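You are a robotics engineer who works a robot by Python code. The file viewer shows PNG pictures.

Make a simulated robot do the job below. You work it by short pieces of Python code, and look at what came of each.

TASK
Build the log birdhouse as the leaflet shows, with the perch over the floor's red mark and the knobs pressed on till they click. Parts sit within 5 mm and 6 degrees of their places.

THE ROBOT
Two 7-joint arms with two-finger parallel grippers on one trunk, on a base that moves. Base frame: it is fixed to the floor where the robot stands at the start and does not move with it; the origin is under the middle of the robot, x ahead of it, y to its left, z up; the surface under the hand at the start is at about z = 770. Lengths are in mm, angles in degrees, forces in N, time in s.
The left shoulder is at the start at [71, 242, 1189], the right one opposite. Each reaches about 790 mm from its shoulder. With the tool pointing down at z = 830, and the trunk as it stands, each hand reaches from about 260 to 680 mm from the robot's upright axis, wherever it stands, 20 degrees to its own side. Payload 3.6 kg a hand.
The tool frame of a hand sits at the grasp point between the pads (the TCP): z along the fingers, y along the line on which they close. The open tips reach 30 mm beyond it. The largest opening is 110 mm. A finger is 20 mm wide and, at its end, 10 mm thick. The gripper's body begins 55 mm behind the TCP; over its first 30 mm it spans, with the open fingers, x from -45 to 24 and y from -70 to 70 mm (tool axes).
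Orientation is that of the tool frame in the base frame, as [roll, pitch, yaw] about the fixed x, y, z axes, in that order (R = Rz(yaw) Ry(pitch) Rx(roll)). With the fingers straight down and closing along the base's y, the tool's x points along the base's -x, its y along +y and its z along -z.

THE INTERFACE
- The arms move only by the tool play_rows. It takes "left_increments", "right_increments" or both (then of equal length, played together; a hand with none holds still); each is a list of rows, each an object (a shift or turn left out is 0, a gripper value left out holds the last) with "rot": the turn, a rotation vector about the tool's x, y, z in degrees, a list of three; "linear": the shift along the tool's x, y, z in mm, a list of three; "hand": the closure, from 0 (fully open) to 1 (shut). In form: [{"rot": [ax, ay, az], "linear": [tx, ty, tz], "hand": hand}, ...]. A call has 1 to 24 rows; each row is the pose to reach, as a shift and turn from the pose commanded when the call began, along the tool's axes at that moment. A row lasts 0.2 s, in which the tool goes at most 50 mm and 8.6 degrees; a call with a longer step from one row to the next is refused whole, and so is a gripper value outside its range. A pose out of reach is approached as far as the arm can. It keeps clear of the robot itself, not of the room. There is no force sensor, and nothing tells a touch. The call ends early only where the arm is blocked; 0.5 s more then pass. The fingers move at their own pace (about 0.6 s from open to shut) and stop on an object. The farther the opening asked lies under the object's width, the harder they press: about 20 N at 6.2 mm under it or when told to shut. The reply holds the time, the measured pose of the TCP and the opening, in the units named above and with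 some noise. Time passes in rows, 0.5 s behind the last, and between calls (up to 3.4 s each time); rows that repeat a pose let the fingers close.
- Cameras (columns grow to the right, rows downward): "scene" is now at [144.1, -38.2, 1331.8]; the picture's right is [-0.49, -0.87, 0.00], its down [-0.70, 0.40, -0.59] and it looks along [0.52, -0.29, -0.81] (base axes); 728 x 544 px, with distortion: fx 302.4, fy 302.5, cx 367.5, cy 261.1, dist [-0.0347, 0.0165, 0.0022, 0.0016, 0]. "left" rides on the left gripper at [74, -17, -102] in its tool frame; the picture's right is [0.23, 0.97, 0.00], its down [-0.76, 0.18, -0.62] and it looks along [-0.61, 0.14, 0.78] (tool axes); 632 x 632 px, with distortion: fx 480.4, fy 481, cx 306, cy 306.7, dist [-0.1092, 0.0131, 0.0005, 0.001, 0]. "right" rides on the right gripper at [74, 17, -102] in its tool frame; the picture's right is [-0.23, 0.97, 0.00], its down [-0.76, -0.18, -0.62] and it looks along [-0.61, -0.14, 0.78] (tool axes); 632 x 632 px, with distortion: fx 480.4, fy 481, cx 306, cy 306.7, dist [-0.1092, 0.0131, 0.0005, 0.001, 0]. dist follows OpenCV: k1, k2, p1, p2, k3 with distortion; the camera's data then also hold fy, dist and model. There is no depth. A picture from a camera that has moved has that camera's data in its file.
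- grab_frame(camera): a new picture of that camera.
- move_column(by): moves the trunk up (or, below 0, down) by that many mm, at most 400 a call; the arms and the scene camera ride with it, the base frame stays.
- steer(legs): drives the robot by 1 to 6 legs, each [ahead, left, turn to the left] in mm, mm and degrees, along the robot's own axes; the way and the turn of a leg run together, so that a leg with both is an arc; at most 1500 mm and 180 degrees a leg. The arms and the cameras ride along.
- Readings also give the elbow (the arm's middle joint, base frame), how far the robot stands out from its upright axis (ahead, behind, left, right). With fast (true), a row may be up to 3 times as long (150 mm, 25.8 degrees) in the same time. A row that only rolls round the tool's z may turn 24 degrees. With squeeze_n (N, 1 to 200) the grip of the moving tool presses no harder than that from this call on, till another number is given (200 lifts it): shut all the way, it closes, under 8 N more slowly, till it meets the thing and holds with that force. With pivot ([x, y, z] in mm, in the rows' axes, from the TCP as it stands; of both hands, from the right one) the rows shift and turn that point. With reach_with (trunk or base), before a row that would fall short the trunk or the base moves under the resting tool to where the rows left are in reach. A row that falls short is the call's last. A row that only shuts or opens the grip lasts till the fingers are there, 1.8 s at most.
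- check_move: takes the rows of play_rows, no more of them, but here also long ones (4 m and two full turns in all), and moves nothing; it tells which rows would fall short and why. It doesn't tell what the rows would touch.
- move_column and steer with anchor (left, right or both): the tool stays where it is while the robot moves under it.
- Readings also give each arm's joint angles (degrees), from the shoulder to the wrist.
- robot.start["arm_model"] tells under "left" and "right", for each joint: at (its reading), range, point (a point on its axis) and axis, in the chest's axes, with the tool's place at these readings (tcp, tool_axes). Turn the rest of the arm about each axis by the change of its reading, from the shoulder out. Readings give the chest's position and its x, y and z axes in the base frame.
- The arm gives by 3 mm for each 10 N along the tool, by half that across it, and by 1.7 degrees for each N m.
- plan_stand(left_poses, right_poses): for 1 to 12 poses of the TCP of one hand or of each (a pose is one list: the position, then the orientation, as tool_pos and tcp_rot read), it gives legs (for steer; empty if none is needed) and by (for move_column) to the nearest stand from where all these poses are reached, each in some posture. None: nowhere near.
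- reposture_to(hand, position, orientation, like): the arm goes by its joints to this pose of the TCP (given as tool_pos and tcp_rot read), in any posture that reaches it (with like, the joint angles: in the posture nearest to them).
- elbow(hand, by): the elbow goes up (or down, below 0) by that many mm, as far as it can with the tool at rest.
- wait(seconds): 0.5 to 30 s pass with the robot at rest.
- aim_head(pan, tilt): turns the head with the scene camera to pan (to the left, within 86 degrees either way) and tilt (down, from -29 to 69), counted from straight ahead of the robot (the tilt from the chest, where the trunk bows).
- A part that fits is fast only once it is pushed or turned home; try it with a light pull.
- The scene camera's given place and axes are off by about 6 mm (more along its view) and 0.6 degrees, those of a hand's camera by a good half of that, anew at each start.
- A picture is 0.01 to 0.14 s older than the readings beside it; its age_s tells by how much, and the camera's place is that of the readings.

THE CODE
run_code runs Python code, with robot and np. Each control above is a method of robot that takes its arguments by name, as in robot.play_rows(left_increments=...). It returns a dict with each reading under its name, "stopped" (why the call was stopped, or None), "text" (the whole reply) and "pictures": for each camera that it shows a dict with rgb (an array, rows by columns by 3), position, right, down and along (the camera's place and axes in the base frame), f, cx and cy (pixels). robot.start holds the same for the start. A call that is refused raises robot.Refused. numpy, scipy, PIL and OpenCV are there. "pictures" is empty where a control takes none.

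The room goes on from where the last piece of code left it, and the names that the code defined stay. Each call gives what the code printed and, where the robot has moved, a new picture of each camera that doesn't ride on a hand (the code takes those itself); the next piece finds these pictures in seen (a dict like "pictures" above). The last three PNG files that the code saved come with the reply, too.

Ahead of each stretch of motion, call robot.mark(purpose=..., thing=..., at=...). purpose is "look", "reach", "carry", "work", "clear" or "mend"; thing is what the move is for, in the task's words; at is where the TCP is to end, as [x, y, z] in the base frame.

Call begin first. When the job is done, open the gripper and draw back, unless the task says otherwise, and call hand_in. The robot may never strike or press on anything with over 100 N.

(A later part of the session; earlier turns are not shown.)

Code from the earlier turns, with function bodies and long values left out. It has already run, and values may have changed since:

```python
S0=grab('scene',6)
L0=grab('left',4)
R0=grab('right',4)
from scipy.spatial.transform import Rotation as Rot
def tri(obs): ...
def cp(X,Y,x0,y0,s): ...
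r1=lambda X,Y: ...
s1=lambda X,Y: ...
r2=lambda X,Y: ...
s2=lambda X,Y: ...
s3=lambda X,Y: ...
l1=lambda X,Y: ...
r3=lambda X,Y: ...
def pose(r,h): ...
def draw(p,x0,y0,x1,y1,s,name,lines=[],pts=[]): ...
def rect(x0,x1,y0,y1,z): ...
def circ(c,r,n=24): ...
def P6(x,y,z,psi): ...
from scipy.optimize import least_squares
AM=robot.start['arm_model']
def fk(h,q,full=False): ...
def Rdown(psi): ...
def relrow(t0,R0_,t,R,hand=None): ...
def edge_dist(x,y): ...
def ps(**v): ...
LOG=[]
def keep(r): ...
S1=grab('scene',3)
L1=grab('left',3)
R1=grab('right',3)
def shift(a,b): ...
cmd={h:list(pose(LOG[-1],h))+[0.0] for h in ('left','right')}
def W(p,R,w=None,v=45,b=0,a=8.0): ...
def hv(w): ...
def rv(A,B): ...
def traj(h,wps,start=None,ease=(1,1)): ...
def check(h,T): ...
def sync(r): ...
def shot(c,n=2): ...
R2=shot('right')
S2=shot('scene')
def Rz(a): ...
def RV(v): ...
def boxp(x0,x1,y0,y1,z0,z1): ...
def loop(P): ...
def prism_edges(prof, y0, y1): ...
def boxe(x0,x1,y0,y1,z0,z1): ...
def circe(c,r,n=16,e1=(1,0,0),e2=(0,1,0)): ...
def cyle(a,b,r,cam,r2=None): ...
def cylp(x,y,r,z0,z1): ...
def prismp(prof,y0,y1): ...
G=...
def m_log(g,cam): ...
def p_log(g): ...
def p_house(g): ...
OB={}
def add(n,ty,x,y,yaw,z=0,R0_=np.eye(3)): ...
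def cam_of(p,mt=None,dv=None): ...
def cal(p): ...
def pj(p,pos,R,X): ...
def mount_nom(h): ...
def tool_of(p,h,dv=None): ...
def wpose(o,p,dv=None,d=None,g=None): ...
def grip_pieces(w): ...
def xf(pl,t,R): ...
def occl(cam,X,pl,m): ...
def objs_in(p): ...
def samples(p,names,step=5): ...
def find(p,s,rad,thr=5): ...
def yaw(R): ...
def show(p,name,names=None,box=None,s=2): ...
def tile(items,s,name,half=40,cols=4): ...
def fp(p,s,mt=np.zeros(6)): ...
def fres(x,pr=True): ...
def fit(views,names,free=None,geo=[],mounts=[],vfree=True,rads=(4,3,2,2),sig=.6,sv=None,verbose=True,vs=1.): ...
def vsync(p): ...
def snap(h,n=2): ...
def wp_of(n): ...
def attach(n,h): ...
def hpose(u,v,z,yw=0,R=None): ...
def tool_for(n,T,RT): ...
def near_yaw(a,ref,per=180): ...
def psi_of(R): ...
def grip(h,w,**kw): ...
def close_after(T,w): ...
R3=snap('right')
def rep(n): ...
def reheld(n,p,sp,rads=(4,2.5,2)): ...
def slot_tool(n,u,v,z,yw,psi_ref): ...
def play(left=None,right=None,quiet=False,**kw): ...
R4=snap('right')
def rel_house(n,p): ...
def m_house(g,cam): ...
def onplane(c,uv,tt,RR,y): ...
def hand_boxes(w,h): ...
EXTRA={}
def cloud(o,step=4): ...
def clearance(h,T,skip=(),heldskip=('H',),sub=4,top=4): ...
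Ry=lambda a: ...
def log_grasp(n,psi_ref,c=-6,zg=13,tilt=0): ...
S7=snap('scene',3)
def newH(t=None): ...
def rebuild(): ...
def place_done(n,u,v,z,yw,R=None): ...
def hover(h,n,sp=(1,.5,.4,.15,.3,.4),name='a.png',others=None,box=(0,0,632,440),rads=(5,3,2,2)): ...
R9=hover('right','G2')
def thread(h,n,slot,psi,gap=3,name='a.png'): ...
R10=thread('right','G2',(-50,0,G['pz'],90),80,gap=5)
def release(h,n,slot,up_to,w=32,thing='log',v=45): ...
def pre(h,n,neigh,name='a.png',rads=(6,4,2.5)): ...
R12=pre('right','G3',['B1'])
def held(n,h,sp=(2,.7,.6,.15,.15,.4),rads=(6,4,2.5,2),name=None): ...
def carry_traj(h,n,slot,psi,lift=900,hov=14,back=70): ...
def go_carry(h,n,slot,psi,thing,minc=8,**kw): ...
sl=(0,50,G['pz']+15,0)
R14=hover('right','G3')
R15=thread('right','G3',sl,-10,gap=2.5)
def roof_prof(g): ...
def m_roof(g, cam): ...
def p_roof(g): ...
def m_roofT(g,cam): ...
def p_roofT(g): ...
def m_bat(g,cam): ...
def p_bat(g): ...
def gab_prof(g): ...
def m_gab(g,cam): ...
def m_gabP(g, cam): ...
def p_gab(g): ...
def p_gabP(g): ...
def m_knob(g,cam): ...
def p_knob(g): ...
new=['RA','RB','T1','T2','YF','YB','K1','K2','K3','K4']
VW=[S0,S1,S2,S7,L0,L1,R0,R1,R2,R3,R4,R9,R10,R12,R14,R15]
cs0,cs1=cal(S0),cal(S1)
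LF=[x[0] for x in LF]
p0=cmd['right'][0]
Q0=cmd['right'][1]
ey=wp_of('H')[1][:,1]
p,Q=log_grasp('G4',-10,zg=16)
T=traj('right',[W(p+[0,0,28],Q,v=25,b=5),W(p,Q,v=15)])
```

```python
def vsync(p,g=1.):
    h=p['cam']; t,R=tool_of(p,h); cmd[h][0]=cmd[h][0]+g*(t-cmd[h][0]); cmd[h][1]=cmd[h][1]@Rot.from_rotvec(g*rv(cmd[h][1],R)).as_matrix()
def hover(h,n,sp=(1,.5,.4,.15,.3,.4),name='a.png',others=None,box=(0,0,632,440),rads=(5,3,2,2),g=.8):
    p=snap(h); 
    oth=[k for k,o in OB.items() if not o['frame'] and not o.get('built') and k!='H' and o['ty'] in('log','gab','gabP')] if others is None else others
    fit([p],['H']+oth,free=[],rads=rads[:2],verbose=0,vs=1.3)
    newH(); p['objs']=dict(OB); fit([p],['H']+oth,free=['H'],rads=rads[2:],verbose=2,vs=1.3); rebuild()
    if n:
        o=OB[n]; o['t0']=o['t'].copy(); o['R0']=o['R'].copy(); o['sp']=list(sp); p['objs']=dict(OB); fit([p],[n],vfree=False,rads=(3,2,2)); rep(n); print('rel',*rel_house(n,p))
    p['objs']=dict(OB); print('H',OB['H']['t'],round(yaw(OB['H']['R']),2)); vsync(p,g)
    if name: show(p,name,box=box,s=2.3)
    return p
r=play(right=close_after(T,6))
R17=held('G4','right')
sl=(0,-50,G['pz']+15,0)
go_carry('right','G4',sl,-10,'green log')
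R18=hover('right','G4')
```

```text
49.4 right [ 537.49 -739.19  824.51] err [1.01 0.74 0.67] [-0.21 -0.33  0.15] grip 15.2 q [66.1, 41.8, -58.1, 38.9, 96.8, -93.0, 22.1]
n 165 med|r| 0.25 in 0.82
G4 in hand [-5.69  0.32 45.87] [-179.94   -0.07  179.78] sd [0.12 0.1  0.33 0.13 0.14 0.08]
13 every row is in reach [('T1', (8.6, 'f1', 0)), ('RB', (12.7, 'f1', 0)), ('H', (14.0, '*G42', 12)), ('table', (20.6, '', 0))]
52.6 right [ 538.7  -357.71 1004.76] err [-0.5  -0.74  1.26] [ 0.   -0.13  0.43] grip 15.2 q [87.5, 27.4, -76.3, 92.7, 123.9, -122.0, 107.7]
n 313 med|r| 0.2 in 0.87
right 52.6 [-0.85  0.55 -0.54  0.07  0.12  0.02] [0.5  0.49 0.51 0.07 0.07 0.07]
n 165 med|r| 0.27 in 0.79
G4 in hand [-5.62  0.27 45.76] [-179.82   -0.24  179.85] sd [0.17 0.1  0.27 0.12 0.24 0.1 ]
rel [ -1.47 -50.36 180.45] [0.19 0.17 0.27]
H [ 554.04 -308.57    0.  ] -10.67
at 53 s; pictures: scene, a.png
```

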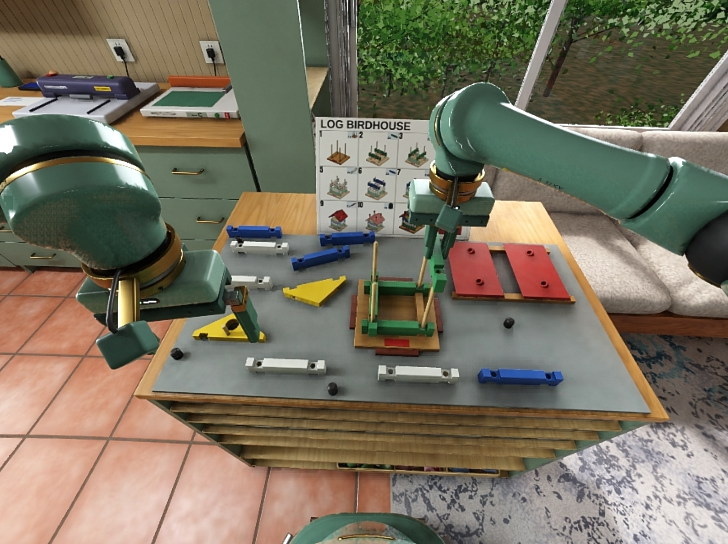

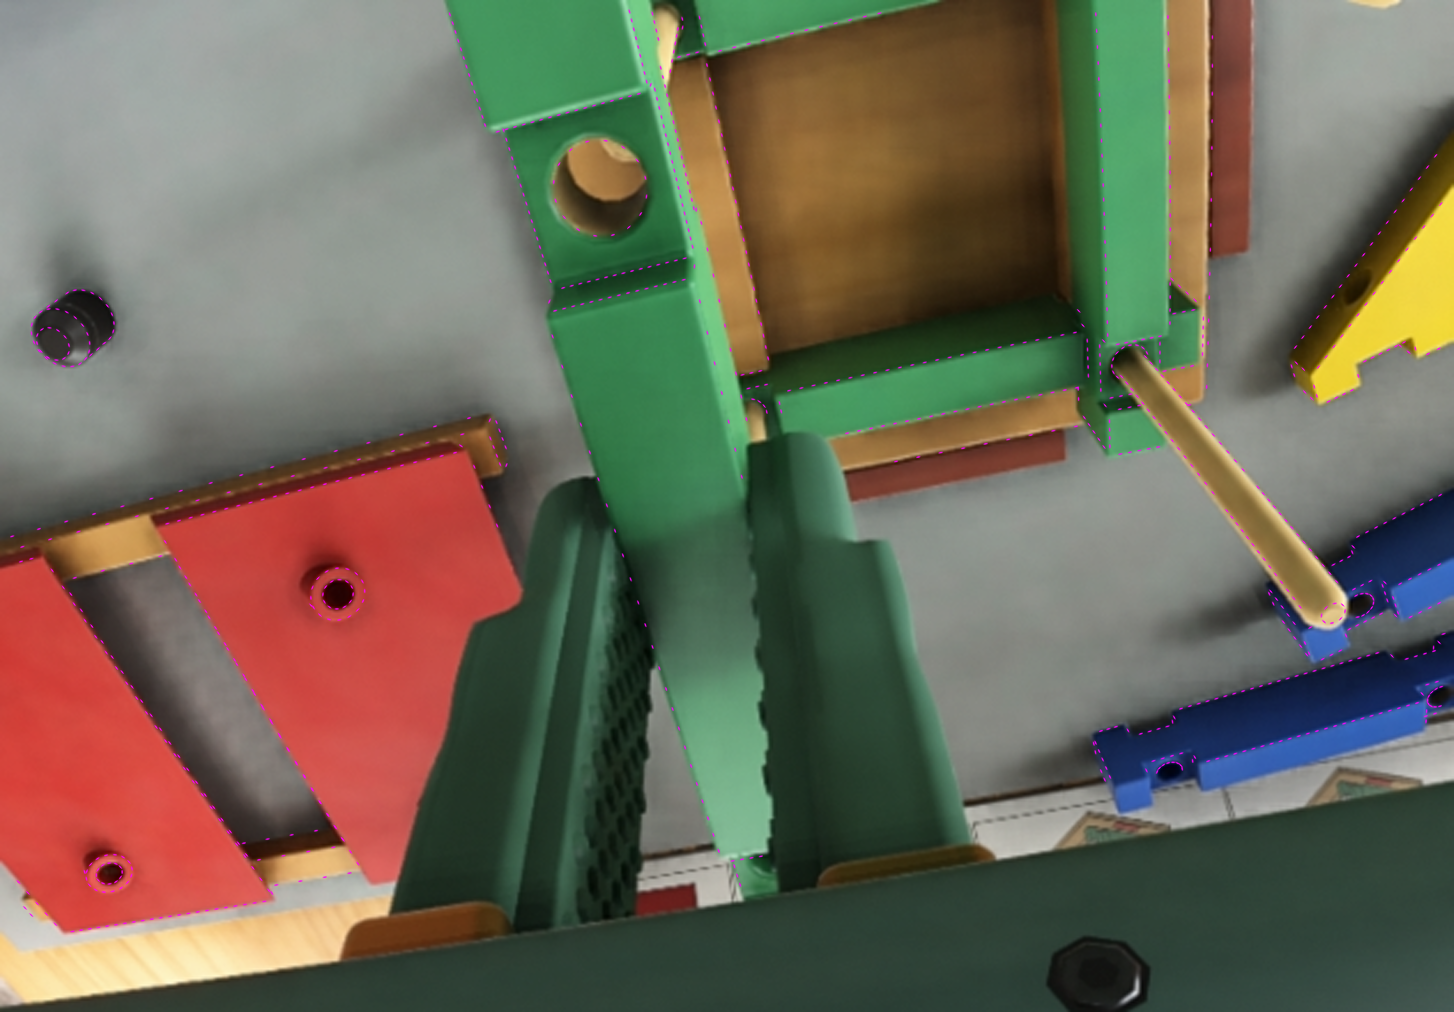

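```python
def release(h,n,slot,up_to,w=32,thing='log',v=45):
    p0,Q=cmd[h][0].copy(),cmd[h][1]; top=np.array([p0[0],p0[1],up_to])
    robot.mark(purpose='clear',thing=thing,at=top.round().tolist())
    place_done(n,*slot)
    T=grip(h,w)+traj(h,[W(p0+(top-p0)*min(.5,40/(up_to-p0[2])),Q,v=25),W(top,Q,v=v)],start=(p0,Q,hv(w)),ease=(1,0))
    return play(**{h:T})
R19=thread('right','G4',sl,-10,gap=2.5)
r=release('right','G4',sl,985,thing='green log')
p,Q=log_grasp('W1',80); p0=cmd['right'][0]; Q0=cmd['right'][1]
T=traj('right',[W([p[0]+15,p[1]-5,990],Rdown(55),b=60),W(p+[0,0,55],Q,w=32)]); print(len(T),p,check('right',T+[(p,Q,0)]),clearance('right',T)); print(clearance('right',T+[(p,Q,hv(32))]))
```

```text
54.1 right [ 538.11 -356.97  963.69] err [-0.94 -0.24  0.32] [-0.11 -0.05 -0.31] grip 15.2 q [82.6, 26.9, -76.6, 91.9, 116.9, -118.2, 105.0]
n 187 med|r| 0.24 in 0.84
right 54.1 [-0.29  0.49  0.81  0.07 -0.    0.06] [0.47 0.44 0.56 0.06 0.07 0.08]
n 162 med|r| 0.22 in 0.87
G4 in hand [-5.26  0.2  45.74] [-179.57   -0.74 -179.96] sd [0.22 0.09 0.29 0.17 0.28 0.08]
rel [ -1.15 -50.04 140.92] [ 0.22  0.45 -0.45]
H [ 553.64 -308.36    0.  ] -10.68
moved in hand 0.37 0.6 offset [-0.78  0.04  1.1 ]
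[('G1', (1.1, '*G43', 4)), ('G2', (1.1, '*G43', 4))]
55.4 right [ 538.11 -356.08  852.09] err [-0.54  0.44 -0.18] [ 0.05 -0.13  0.01] grip 15.2 q [68.7, 24.1, -75.6, 84.5, 98.2, -107.1, 93.6]
57.9 right [ 538.44 -357.57  983.46] err [-0.2  -1.04 -1.54] [-0.14 -0.1  -0.01] grip 32.0 q [84.4, 27.2, -75.7, 92.3, 120.0, -120.8, 106.5]
13 [ 410.75 -324.53  820.84] every row is in reach [('H', (10.6, 'f2', 7)), ('G4', (35.0, 'f4', 12)), ('W1', (37.8, 'f2', 12)), ('G2', (47.6, 'f2', 11))]
[('W1', (8.0, 'f4', 13)), ('H', (10.6, 'f2', 7)), ('table', (13.0, '', 13)), ('G4', (34.6, 'f6', 13))]
at 58 s; pictures: scene, a.png
```

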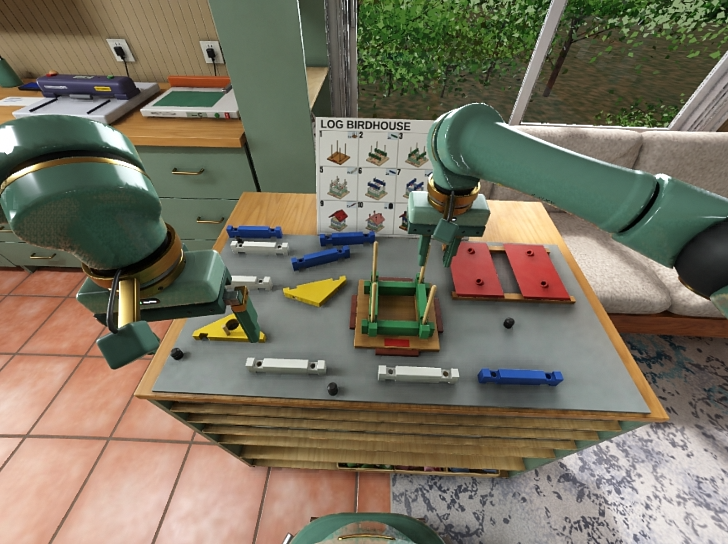

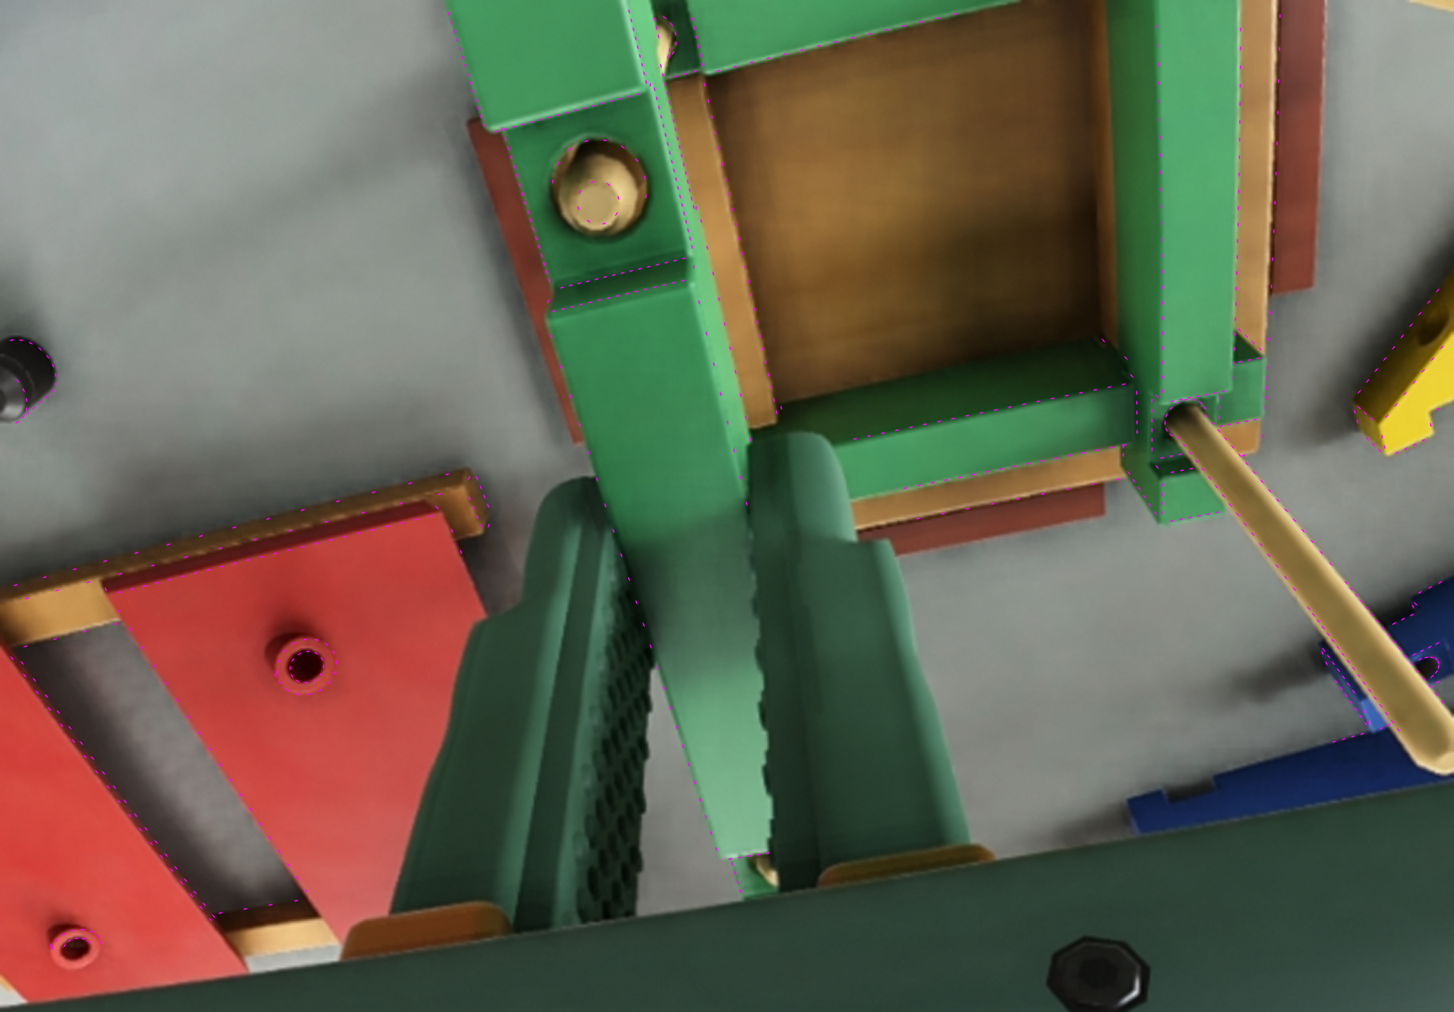

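```python
def reach(h,n,wps,psi,thing,neigh,minc=10,name='a.png',**kw):
    p,Q=log_grasp(n,psi,**kw); T=traj(h,wps); c=clearance(h,T); ck=check(h,T+[(p,Q,0)]); print(len(T),ck,c)
    if 'every row' not in ck or any(x[1][0]<minc and x[1][2]>0 for x in c): raise RuntimeError('path')
    robot.mark(purpose='reach',thing=thing,at=p.round().tolist()); play(**{h:T})
    return pre(h,n,neigh,name=name)
def take(h,n,psi,minc=3,**kw):
    p,Q=log_grasp(n,psi,**kw); T=traj(h,[W(p+[0,0,28],Q,v=28,b=5),W(p,Q,v=20)]); c=clearance(h,T); print(len(T),p-cmd[h][0],c)
    if c[0][1][0]<minc: raise RuntimeError('tight')
    r=play(**{h:close_after(T,6)})
    if not 13<r[h+'_grip_width']<17.5: raise RuntimeError('grip')
    return held(n,h)
R20=reach('right','W1',[W([p[0]+10,p[1]-5,1003],Rdown(55),b=55),W(p+[0,0,55],Q,w=32)],80,'white log',['H','G2','K2','W2'])
```

```text
13 every row is in reach [('H', (13.8, 'f1', 1)), ('G4', (35.1, 'f4', 12)), ('W1', (37.8, 'f2', 12)), ('G2', (48.4, 'f2', 11))]
61.0 right [ 412.07 -323.63  879.37] err [1.32 0.9  3.54] [ 0.05 -0.02  0.31] grip 32.0 q [52.8, 28.3, -64.7, 117.3, 104.9, -134.0, 36.4]
n 337 med|r| 0.4 in 0.77
right 61.0 [-1.85  0.16 -1.24 -0.   -0.01  0.06] [0.4  0.32 0.31 0.09 0.1  0.1 ]
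W1 [ 410.76 -318.5     0.  ] 79.51 moved [-1.1   0.13  0.  ]
at 61 s; pictures: scene, a.png
```

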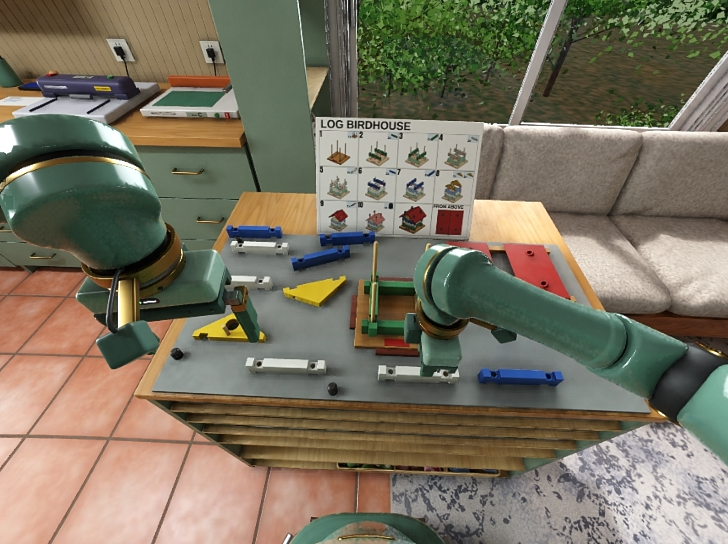

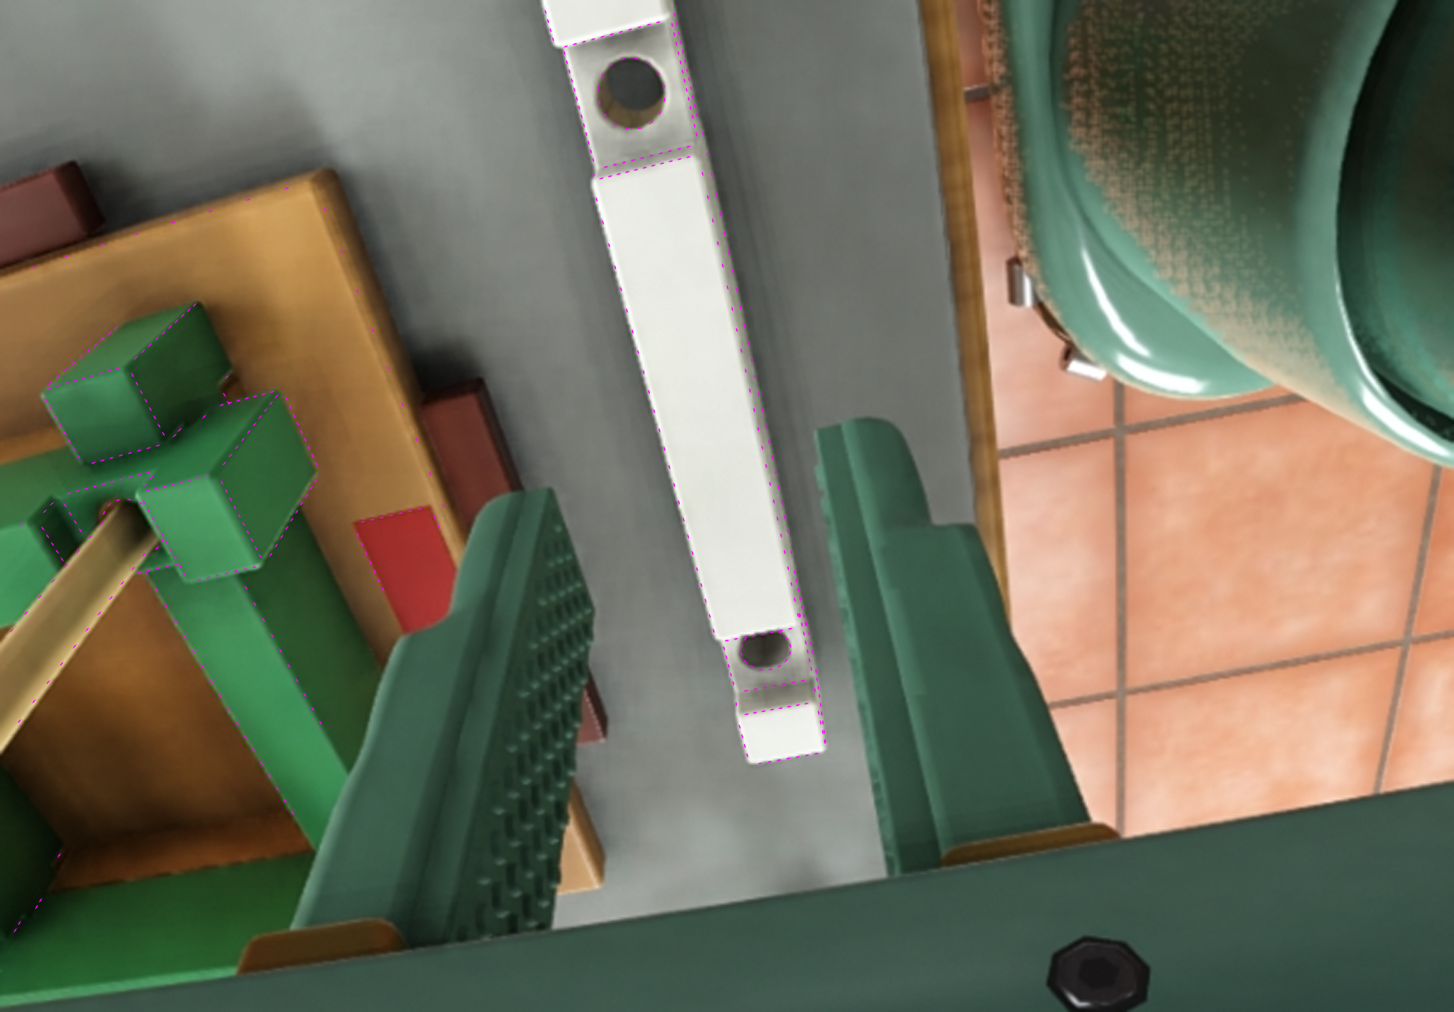

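```python
R21=take('right','W1',80)
sl=(50,0,G['pz']+30,90)
go_carry('right','W1',sl,80,'white log',lift=1020,back=20)
R22=hover('right','W1')
```

```text
4 [ -0.49  -0.96 -57.3 ] [('W1', (8.0, 'f4', 3)), ('table', (13.0, '', 3)), ('H', (23.8, 'f4', 3)), ('G4', (35.6, 'f6', 3))]
63.1 right [ 411.02 -326.19  819.02] err [ 1.35 -1.79 -1.81] [-0.11  0.27 -0.01] grip 14.7 q [42.9, 26.5, -61.6, 111.4, 90.7, -128.0, 24.6]
n 130 med|r| 0.5 in 0.53
W1 in hand [-5.65 -0.14 42.62] [-179.89   -0.01 -179.89] sd [0.18 0.11 0.44 0.14 0.15 0.09]
11 every row is in reach [('H', (14.0, '*W10', 10)), ('table', (17.5, '', 0)), ('B1', (43.8, '*W10', 0)), ('G4', (44.3, 'f6', 0))]
65.8 right [ 599.48 -326.61  999.35] err [-2.05 -3.46 -0.9 ] [-0.06  0.23  0.07] grip 14.7 q [78.0, 10.0, -56.2, 70.6, 115.2, -140.7, 16.2]
n 305 med|r| 0.21 in 0.86
right 65.8 [ 0.53 -0.28 -0.27  0.01 -0.01 -0.08] [0.5  0.39 0.29 0.07 0.06 0.05]
n 132 med|r| 0.4 in 0.67
W1 in hand [-5.48  0.01 42.2 ] [-179.79   -0.21 -179.84] sd [0.21 0.1  0.34 0.13 0.27 0.1 ]
rel [ 48.19  -4.22 179.06] [ 0.3   0.28 89.73]
H [ 554.42 -308.66    0.  ] -10.47
at 66 s; pictures: scene, a.png
```

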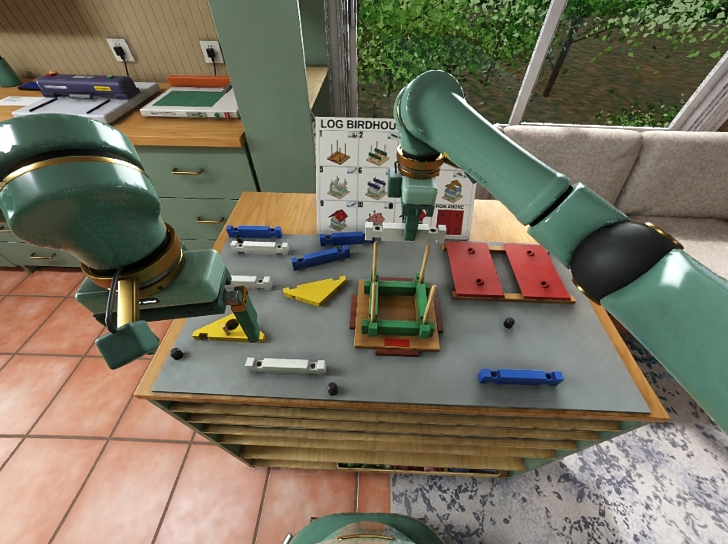

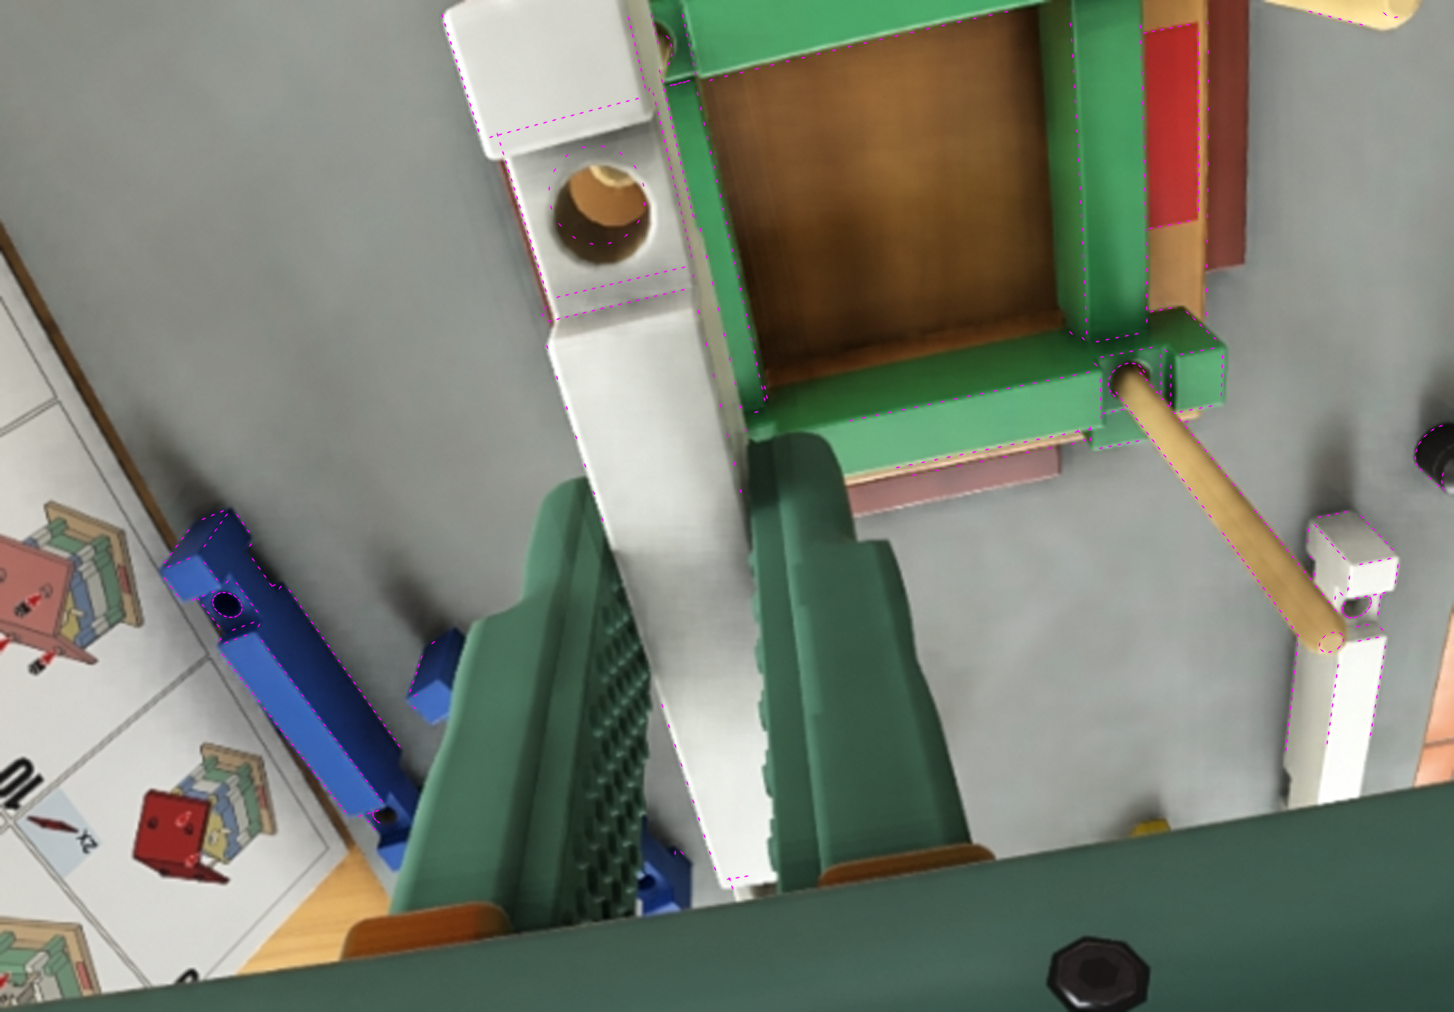

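```python
def score(p,n):
    s=samples(p,[n]).get(n)
    if s is None: return 0
    e=find(p,s,1.5); r_=((s['u'][np.isin(s['ei']*1000+s['f'],e['ei']*1000+e['f'])]-e['m'])*e['n']).sum(1)
    return float((e['w']**2*np.exp(-r_**2/2)).sum()/len(s['f']))
def multi(p,n,sp,starts,rads=(4,2.5,2)):
    o=OB[n]; p['objs']=dict(OB); t0,R0_=o['t'].copy(),o['R'].copy(); o['t0']=t0.copy(); o['R0']=R0_.copy(); o['sp']=list(sp); out=[]
    for d in starts:
        o['t']=t0+d[:3]; o['R']=(RV(d[3:]) if len(d)>3 else np.eye(3))@R0_
        fit([p],[n],vfree=False,rads=rads,verbose=0); out.append((score(p,n),o['t'].copy(),o['R'].copy()))
    out.sort(key=lambda x:-x[0]); o['t'],o['R']=out[0][1:]; print('scores',[round(x[0],2) for x in out]); rep(n)
XS=[np.array([x,0,0.]) for x in(0,-1.5,1.5,-3,3,-4.5,4.5)]
multi(R22,'W1',(3,.7,1.2,.15,.2,.4),XS)
print(rel_house('W1',R22)); show(R22,'a.png',box=(0,0,632,440),s=2.3)
def held(n,h,sp=(3,.7,1.2,.15,.15,.4),name=None):
    o=attach(n,h); p=snap(h); multi(p,n,sp,XS)
    if name: show(p,name,box=(0,0,632,440),s=2.3)
    return p
```

```text
scores [0.83, 0.65, 0.63, 0.61, 0.52, 0.5, 0.46]
W1 in hand [-7.39  0.19 41.34] [-179.78   -0.26 -179.85] sd [0.2  0.11 0.53 0.13 0.2  0.1 ]
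(array([ 48.01,  -2.31, 179.92]), array([ 0.31,  0.34, 89.75]))
at 66 s; pictures: a.png
```

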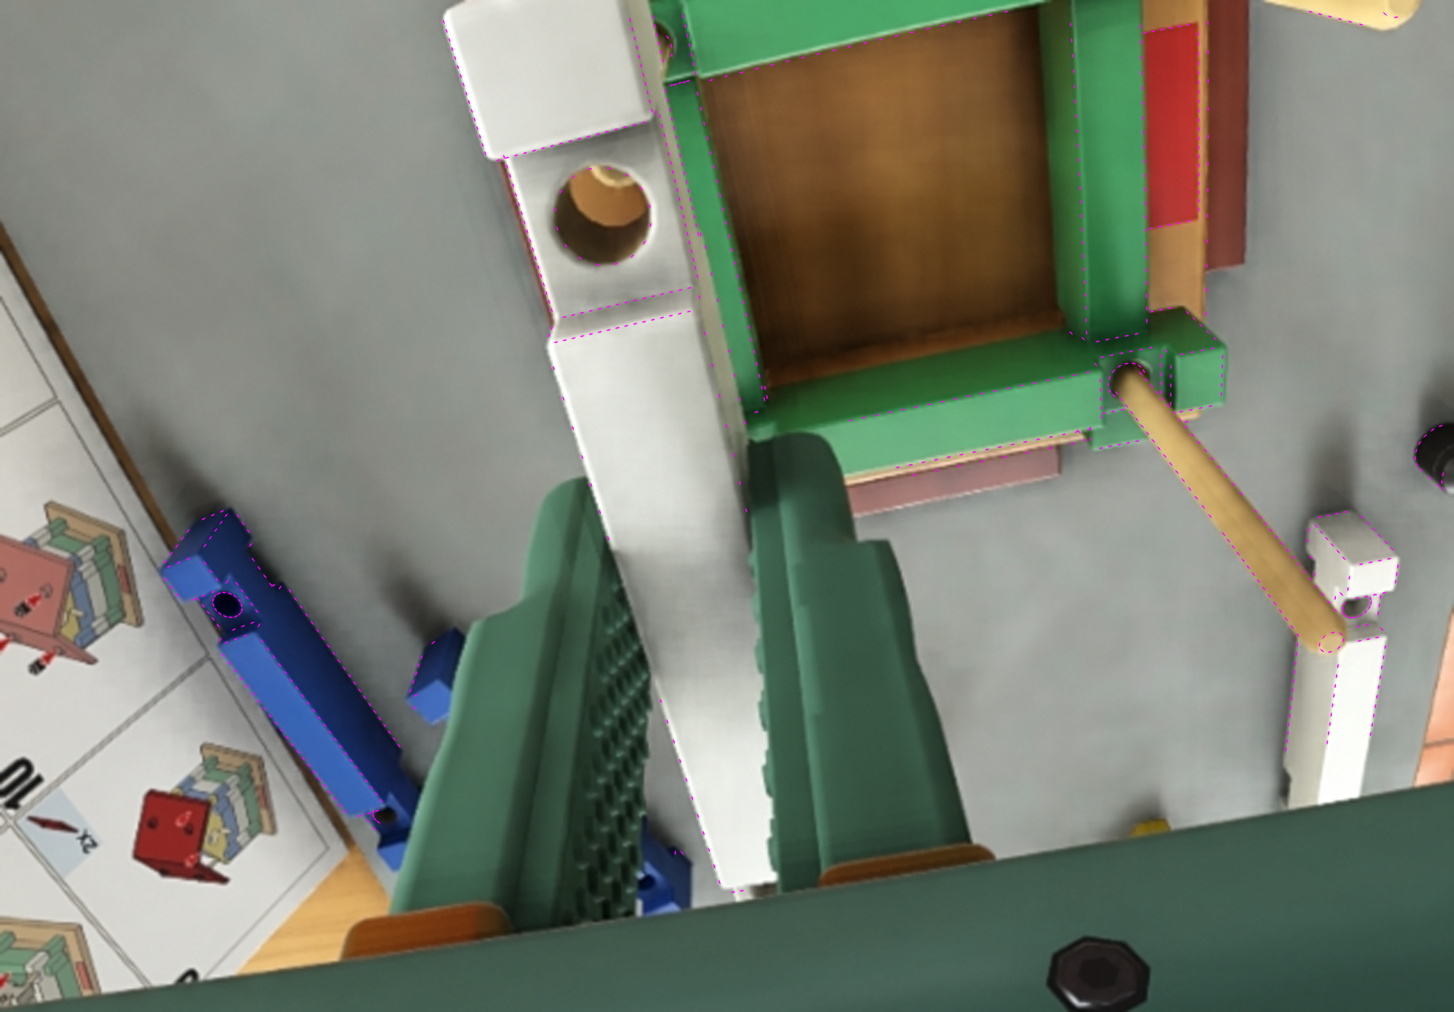

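```python
R23=thread('right','W1',sl,80,gap=2.5)
r=release('right','W1',sl,990,thing='white log')
def PP(t,Q): return list(map(float,t))+list(map(float,Rot.from_matrix(Q).as_euler('xyz',degrees=True)))
rb=np.array(LOG[-1]['robot x, y, heading']); print(rb,LOG[-1]['trunk travel left (down, up)'],LOG[-1]['chest position'])
def ps(**v):
    r=robot.plan_stand(**v); L=r.get('legs')
    if L is None or L=='None': return None
    x,y,a=LOG[-1]['robot x, y, heading']; a=np.radians(a)
    for l in L:
        x+=l[0]*np.cos(a)-l[1]*np.sin(a); y+=l[0]*np.sin(a)+l[1]*np.cos(a); a+=np.radians(l[2])
    return L,r['by'],(round(x),round(y),round(np.degrees(a))),round(edge_dist(x,y))
far=[PP(*log_grasp(n,-100)) for n in('B4','W4','B3')]
hs_=lambda u,v,z,psi:PP(hpose(u,v,z)[0],Rdown(psi))
hl=[hs_(0,50,225,-10),hs_(0,-50,225,-10),hs_(50,0,225,-100),hs_(0,-50,100,-10)]
print(ps(left_poses=far)); print(ps(left_poses=hl)); print(ps(left_poses=far+hl)); print(ps(left_poses=far[1:]+hl)); print(ps(left_poses=far+hl[:1]))
```

```text
67.2 right [ 604.11 -324.72  956.91] err [ 1.84  0.49 -2.03] [ 0.08 -0.03 -0.26] grip 14.7 q [72.8, 8.7, -54.6, 69.0, 105.1, -134.7, 9.3]
n 262 med|r| 0.24 in 0.89
right 67.2 [-0.61 -0.56  0.06 -0.   -0.01 -0.02] [0.45 0.37 0.29 0.07 0.04 0.06]
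n 152 med|r| 0.18 in 0.79
W1 in hand [-7.15  0.16 41.59] [-179.75   -0.69 -179.8 ] sd [0.26 0.1  0.34 0.19 0.35 0.1 ]
rel [ 50.96  -0.23 137.59] [ 0.02  0.35 89.77]
H [ 554.85 -308.46    0.  ] -10.57
moved in hand 0.35 0.44 offset [ 0.92  0.01 -1.96]
[('G3', (1.1, '*W13', 4)), ('G4', (1.1, '*W13', 4))]
68.5 right [ 604.01 -324.46  862.61] err [ 1.35  0.63 -0.23] [ 0.01 -0.17 -0.2 ] grip 14.8 q [64.6, 6.4, -55.0, 61.7, 87.4, -118.4, -5.9]
71.0 right [ 602.64 -325.7   987.56] err [-0.03 -0.62 -2.44] [-0.15 -0.08 -0.1 ] grip 32.1 q [76.3, 9.4, -55.0, 70.4, 111.9, -139.5, 14.4]
[  56.8 -184.3   -8.7] [-307.0, 456.0] [101.0, -171.9, 1196.1]
([[0.0, 75.0, 0.0], [0.0, 0.0, -30.0]], -300.0, (68, -110, -39), 331)
([[0.0, 0.0, -15.0]], -100.0, (57, -184, -24), 328)
([[0.0, 75.0, 0.0], [0.0, 0.0, -30.0]], -300.0, (68, -110, -39), 331)
([[0.0, 0.0, -30.0]], -200.0, (57, -184, -39), 328)
([[0.0, 75.0, 0.0], [0.0, 0.0, -30.0]], -300.0, (68, -110, -39), 331)
at 71 s; pictures: scene, a.png
```

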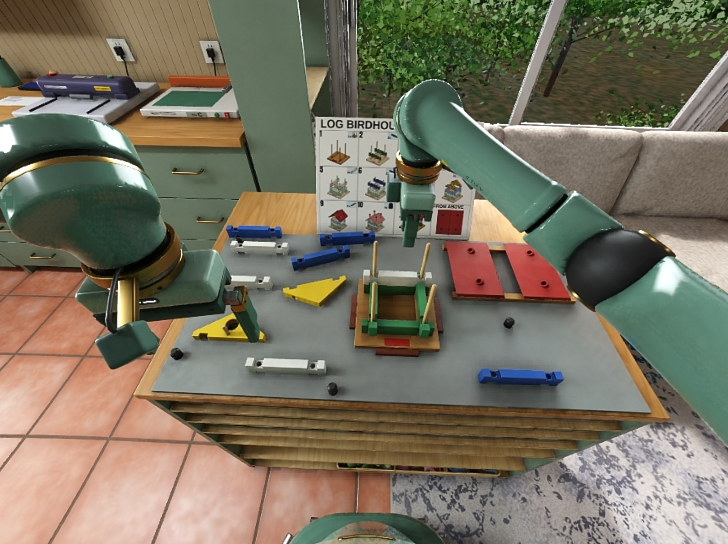

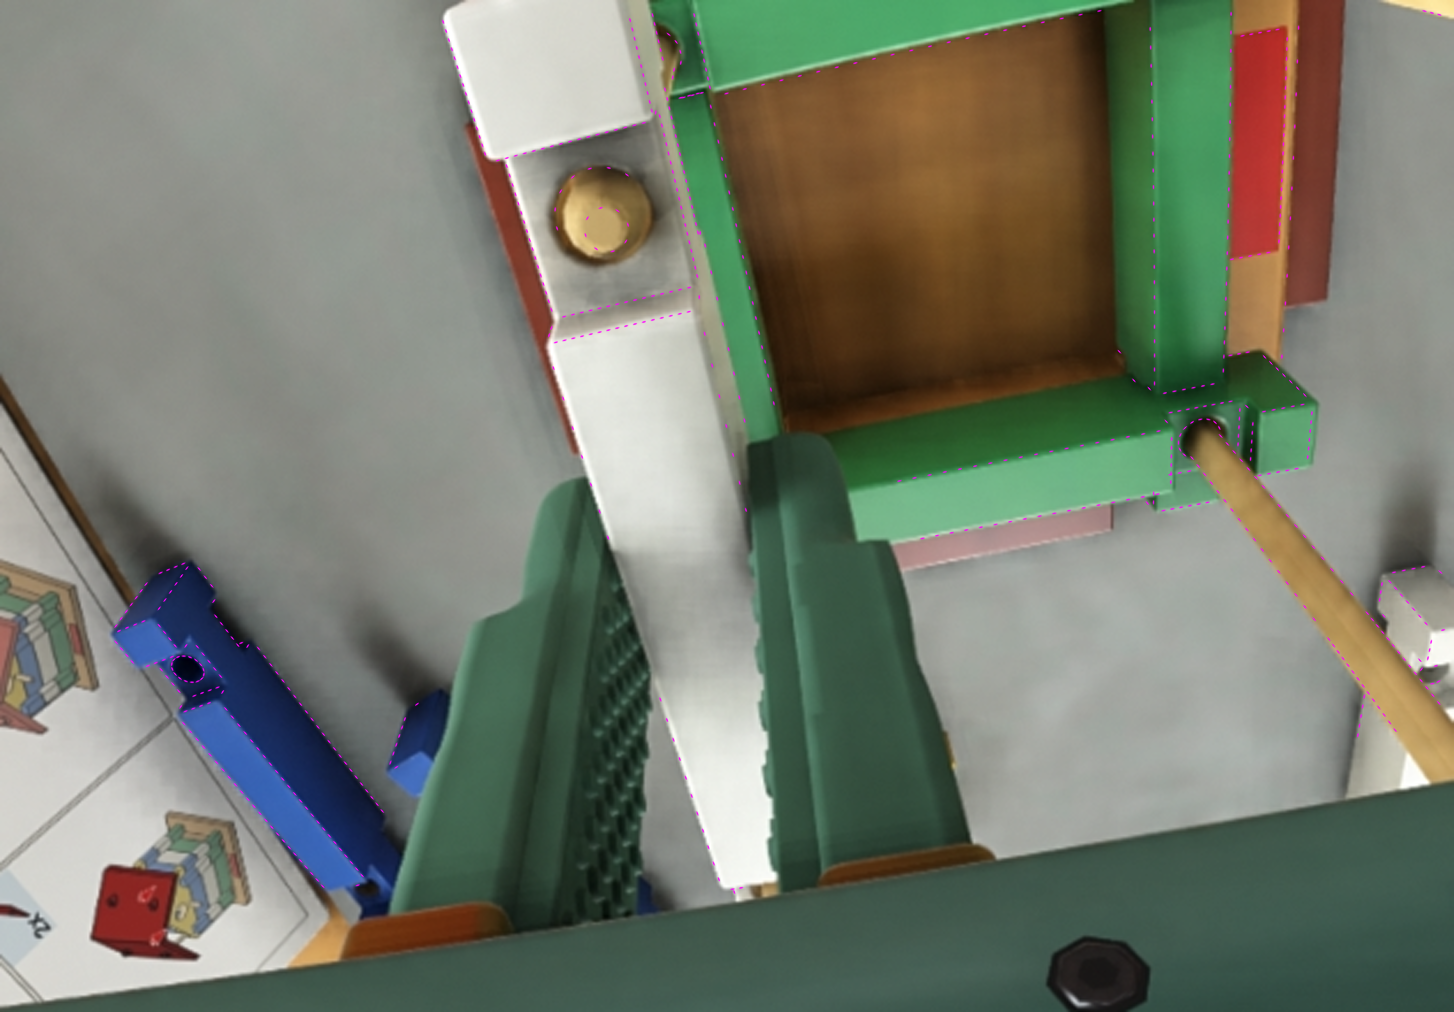

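```python
L2=snap('left'); fit([L2],['W2','YF','YB','K2','K3'],free=[],rads=(5,3,2),verbose=2); vsync(L2); print(cmd['left'][0],LOG[-1]['left_joint angles'])
for psi in(-100,80):
    p,Q=log_grasp('W2',psi); hz=hpose(-50,0,G['dz']+14+43)[0]; Qh=Rdown(near_yaw(yaw(wp_of('H')[1])+90,psi))
    print(psi,check('left',[(p+[0,0,55],Q,0),(p,Q,0),(p+[0,0,150],Q,0),(hz+[0,60,15],Qh,0),(hz,Qh,0),(hz-[0,0,70],Qh,0),(hz-[0,0,140],Qh,0)]))
def ik(h,p,R,C,cpos,q0,wq=.02):
    lo,hi=np.array(AM[h]['range']).T; pc=C.T@(p-cpos); Rc_=C.T@R
    f=lambda q:np.r_[(lambda P,A:np.r_[P-pc,np.degrees(rv(A,Rc_))*3])(*fk(h,q)),wq*(q-q0)]
    s=least_squares(f,np.clip(q0,lo+2.1,hi-2.1),bounds=(lo+2,hi-2)); return s.x,np.linalg.norm(s.fun[:6])
def chest(): return np.array(LOG[-1]['chest axes']).T,np.array(LOG[-1]['chest position'])
def simq(h,T,q=None,ch=None,every=3):
    q=np.array(LOG[-1][h+'_joint angles']) if q is None else q; C,cp_=ch or chest(); worst=0
    for i,(p,R,g) in enumerate(T):
        q,e=ik(h,p,R,C,cp_,q); worst=max(worst,e)
        if i%every==every-1 or i==len(T)-1: print(i,p.round(),q.round(),round(e,1),'elbow',(C@fk(h,q,True)[2][3]+cp_).round())
    return q
for psi in(-100,80):
    p,Q=log_grasp('W2',psi); print(psi); simq('left',traj('left',[W(p,Q),W(hz,Rdown(psi)),W(hz-[0,0,140],Rdown(psi))]),every=6)
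```

```text
n 441 med|r| 0.18 in 0.92
left 71.0 [-0.17 -0.03 -0.48  0.    0.04 -0.01] [0.33 0.4  0.32 0.06 0.06 0.04]
[ 407.19  -21.38 1032.05] [128.2, 51.3, -115.7, 138.9, -105.4, 90.8, -116.7]
-100 left hand would fall short: row 1, 2, 3, 4, 5, 6, 7 (row 1: joint 3, 7 at its end (1 is at the shoulder); short by 43.0 mm and 25.0 degrees; the last pose is in reach with the trunk moved by -50.0 mm; with reach_with the robot looks for a place from which the rows are in reach)
80 left hand would fall short: row 5, 6, 7 (row 5: the arm would meet the other arm; short by 47.0 mm and 0.0 degrees; the last pose is in reach with the trunk moved by -50.0 mm; with reach_with the robot looks for a place from which the rows are in reach)
-100
5 [430. -44. 943.] [ 117.   42. -125.  132. -115.   77. -150.] 0.0 elbow [ 421.  219. 1254.]
11 [454. -69. 845.] [ 115.   21. -145.  121. -120.   49. -170.] 13.7 elbow [ 458.  118. 1253.]
17 [ 491. -225.  941.] [ 135.   -9. -145.  111.  -90.   29. -170.] 48.9 elbow [ 402.  -36. 1355.]
23 [ 506. -299.  861.] [ 117.  -18. -145.   91.  -93.   32. -170.] 53.1 elbow [ 419.  -87. 1268.]
80
5 [434. -56. 920.] [ 106.   42. -117.  129. -123.   83.  -66.] 0.0 elbow [ 430.  216. 1210.]
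11 [ 467. -125.  853.] [  91.   29. -110.  110. -129.   84.  -31.] 0.0 elbow [ 455.  147. 1143.]
17 [ 506. -299.  970.] [ 101.   -1. -101.   77. -115.   98.  -43.] 0.0 elbow [ 458.  -17. 1201.]
20 [ 506. -299.  861.] [  88.   -3. -106.   71. -120.   88.  -41.] 0.0 elbow [ 450.  -27. 1133.]
at 71 s; pictures: scene
```

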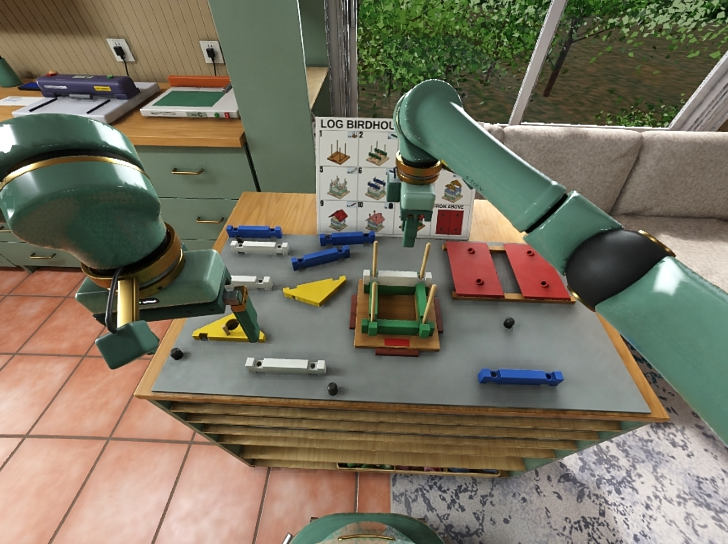

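```python
p,Q=log_grasp('W2',80); pb,Qb=log_grasp('B1',80)
TL=traj('left',[W(p+[0,0,55],Q,w=36)]); p0=cmd['right'][0]
TR=traj('right',[W(p0+[-40,-70,20],Qb,b=50),W([pb[0],pb[1],1000],Qb)])
print(len(TL),len(TR),clearance('left',TL),clearance('right',TR),check('right',TR),check('left',TL))
robot.mark(purpose='reach',thing='white log',at=p.round().tolist())
r=play(left=TL,right=TR)
L3=pre('left','W2',['YF','YB','K2','K3'])
```

```text
12 8 [('W2', (37.8, 'f2', 11)), ('H', (47.4, 'cam', 11)), ('YF', (54.6, 'f2', 11)), ('K2', (64.1, 'f1', 11))] [('H', (18.9, 'f2', 0)), ('table', (183.3, '', 0))] every row is in reach every row is in reach
74.5 left [461.2  -86.82 875.12] err [ 2.84 -0.05 -0.72] [ 0.02 -0.07  0.2 ] grip 35.9 q [95.2, 36.1, -112.2, 117.3, -127.6, 84.2, -31.4]
74.5 right [ 378.52 -508.86  999.46] err [-0.7   0.97 -0.54] [-0.25  0.08 -0.02] grip 32.1 q [63.1, 65.3, -51.9, 129.3, 129.7, -128.9, 16.9]
n 253 med|r| 0.26 in 0.87
left 74.5 [ 0.21 -1.01 -1.36 -0.05  0.06 -0.02] [0.6  0.57 0.37 0.11 0.1  0.11]
W2 [459.52 -80.57   0.  ] 80.14 moved [0.14 0.28 0.  ]
at 74 s; pictures: scene, a.png
```

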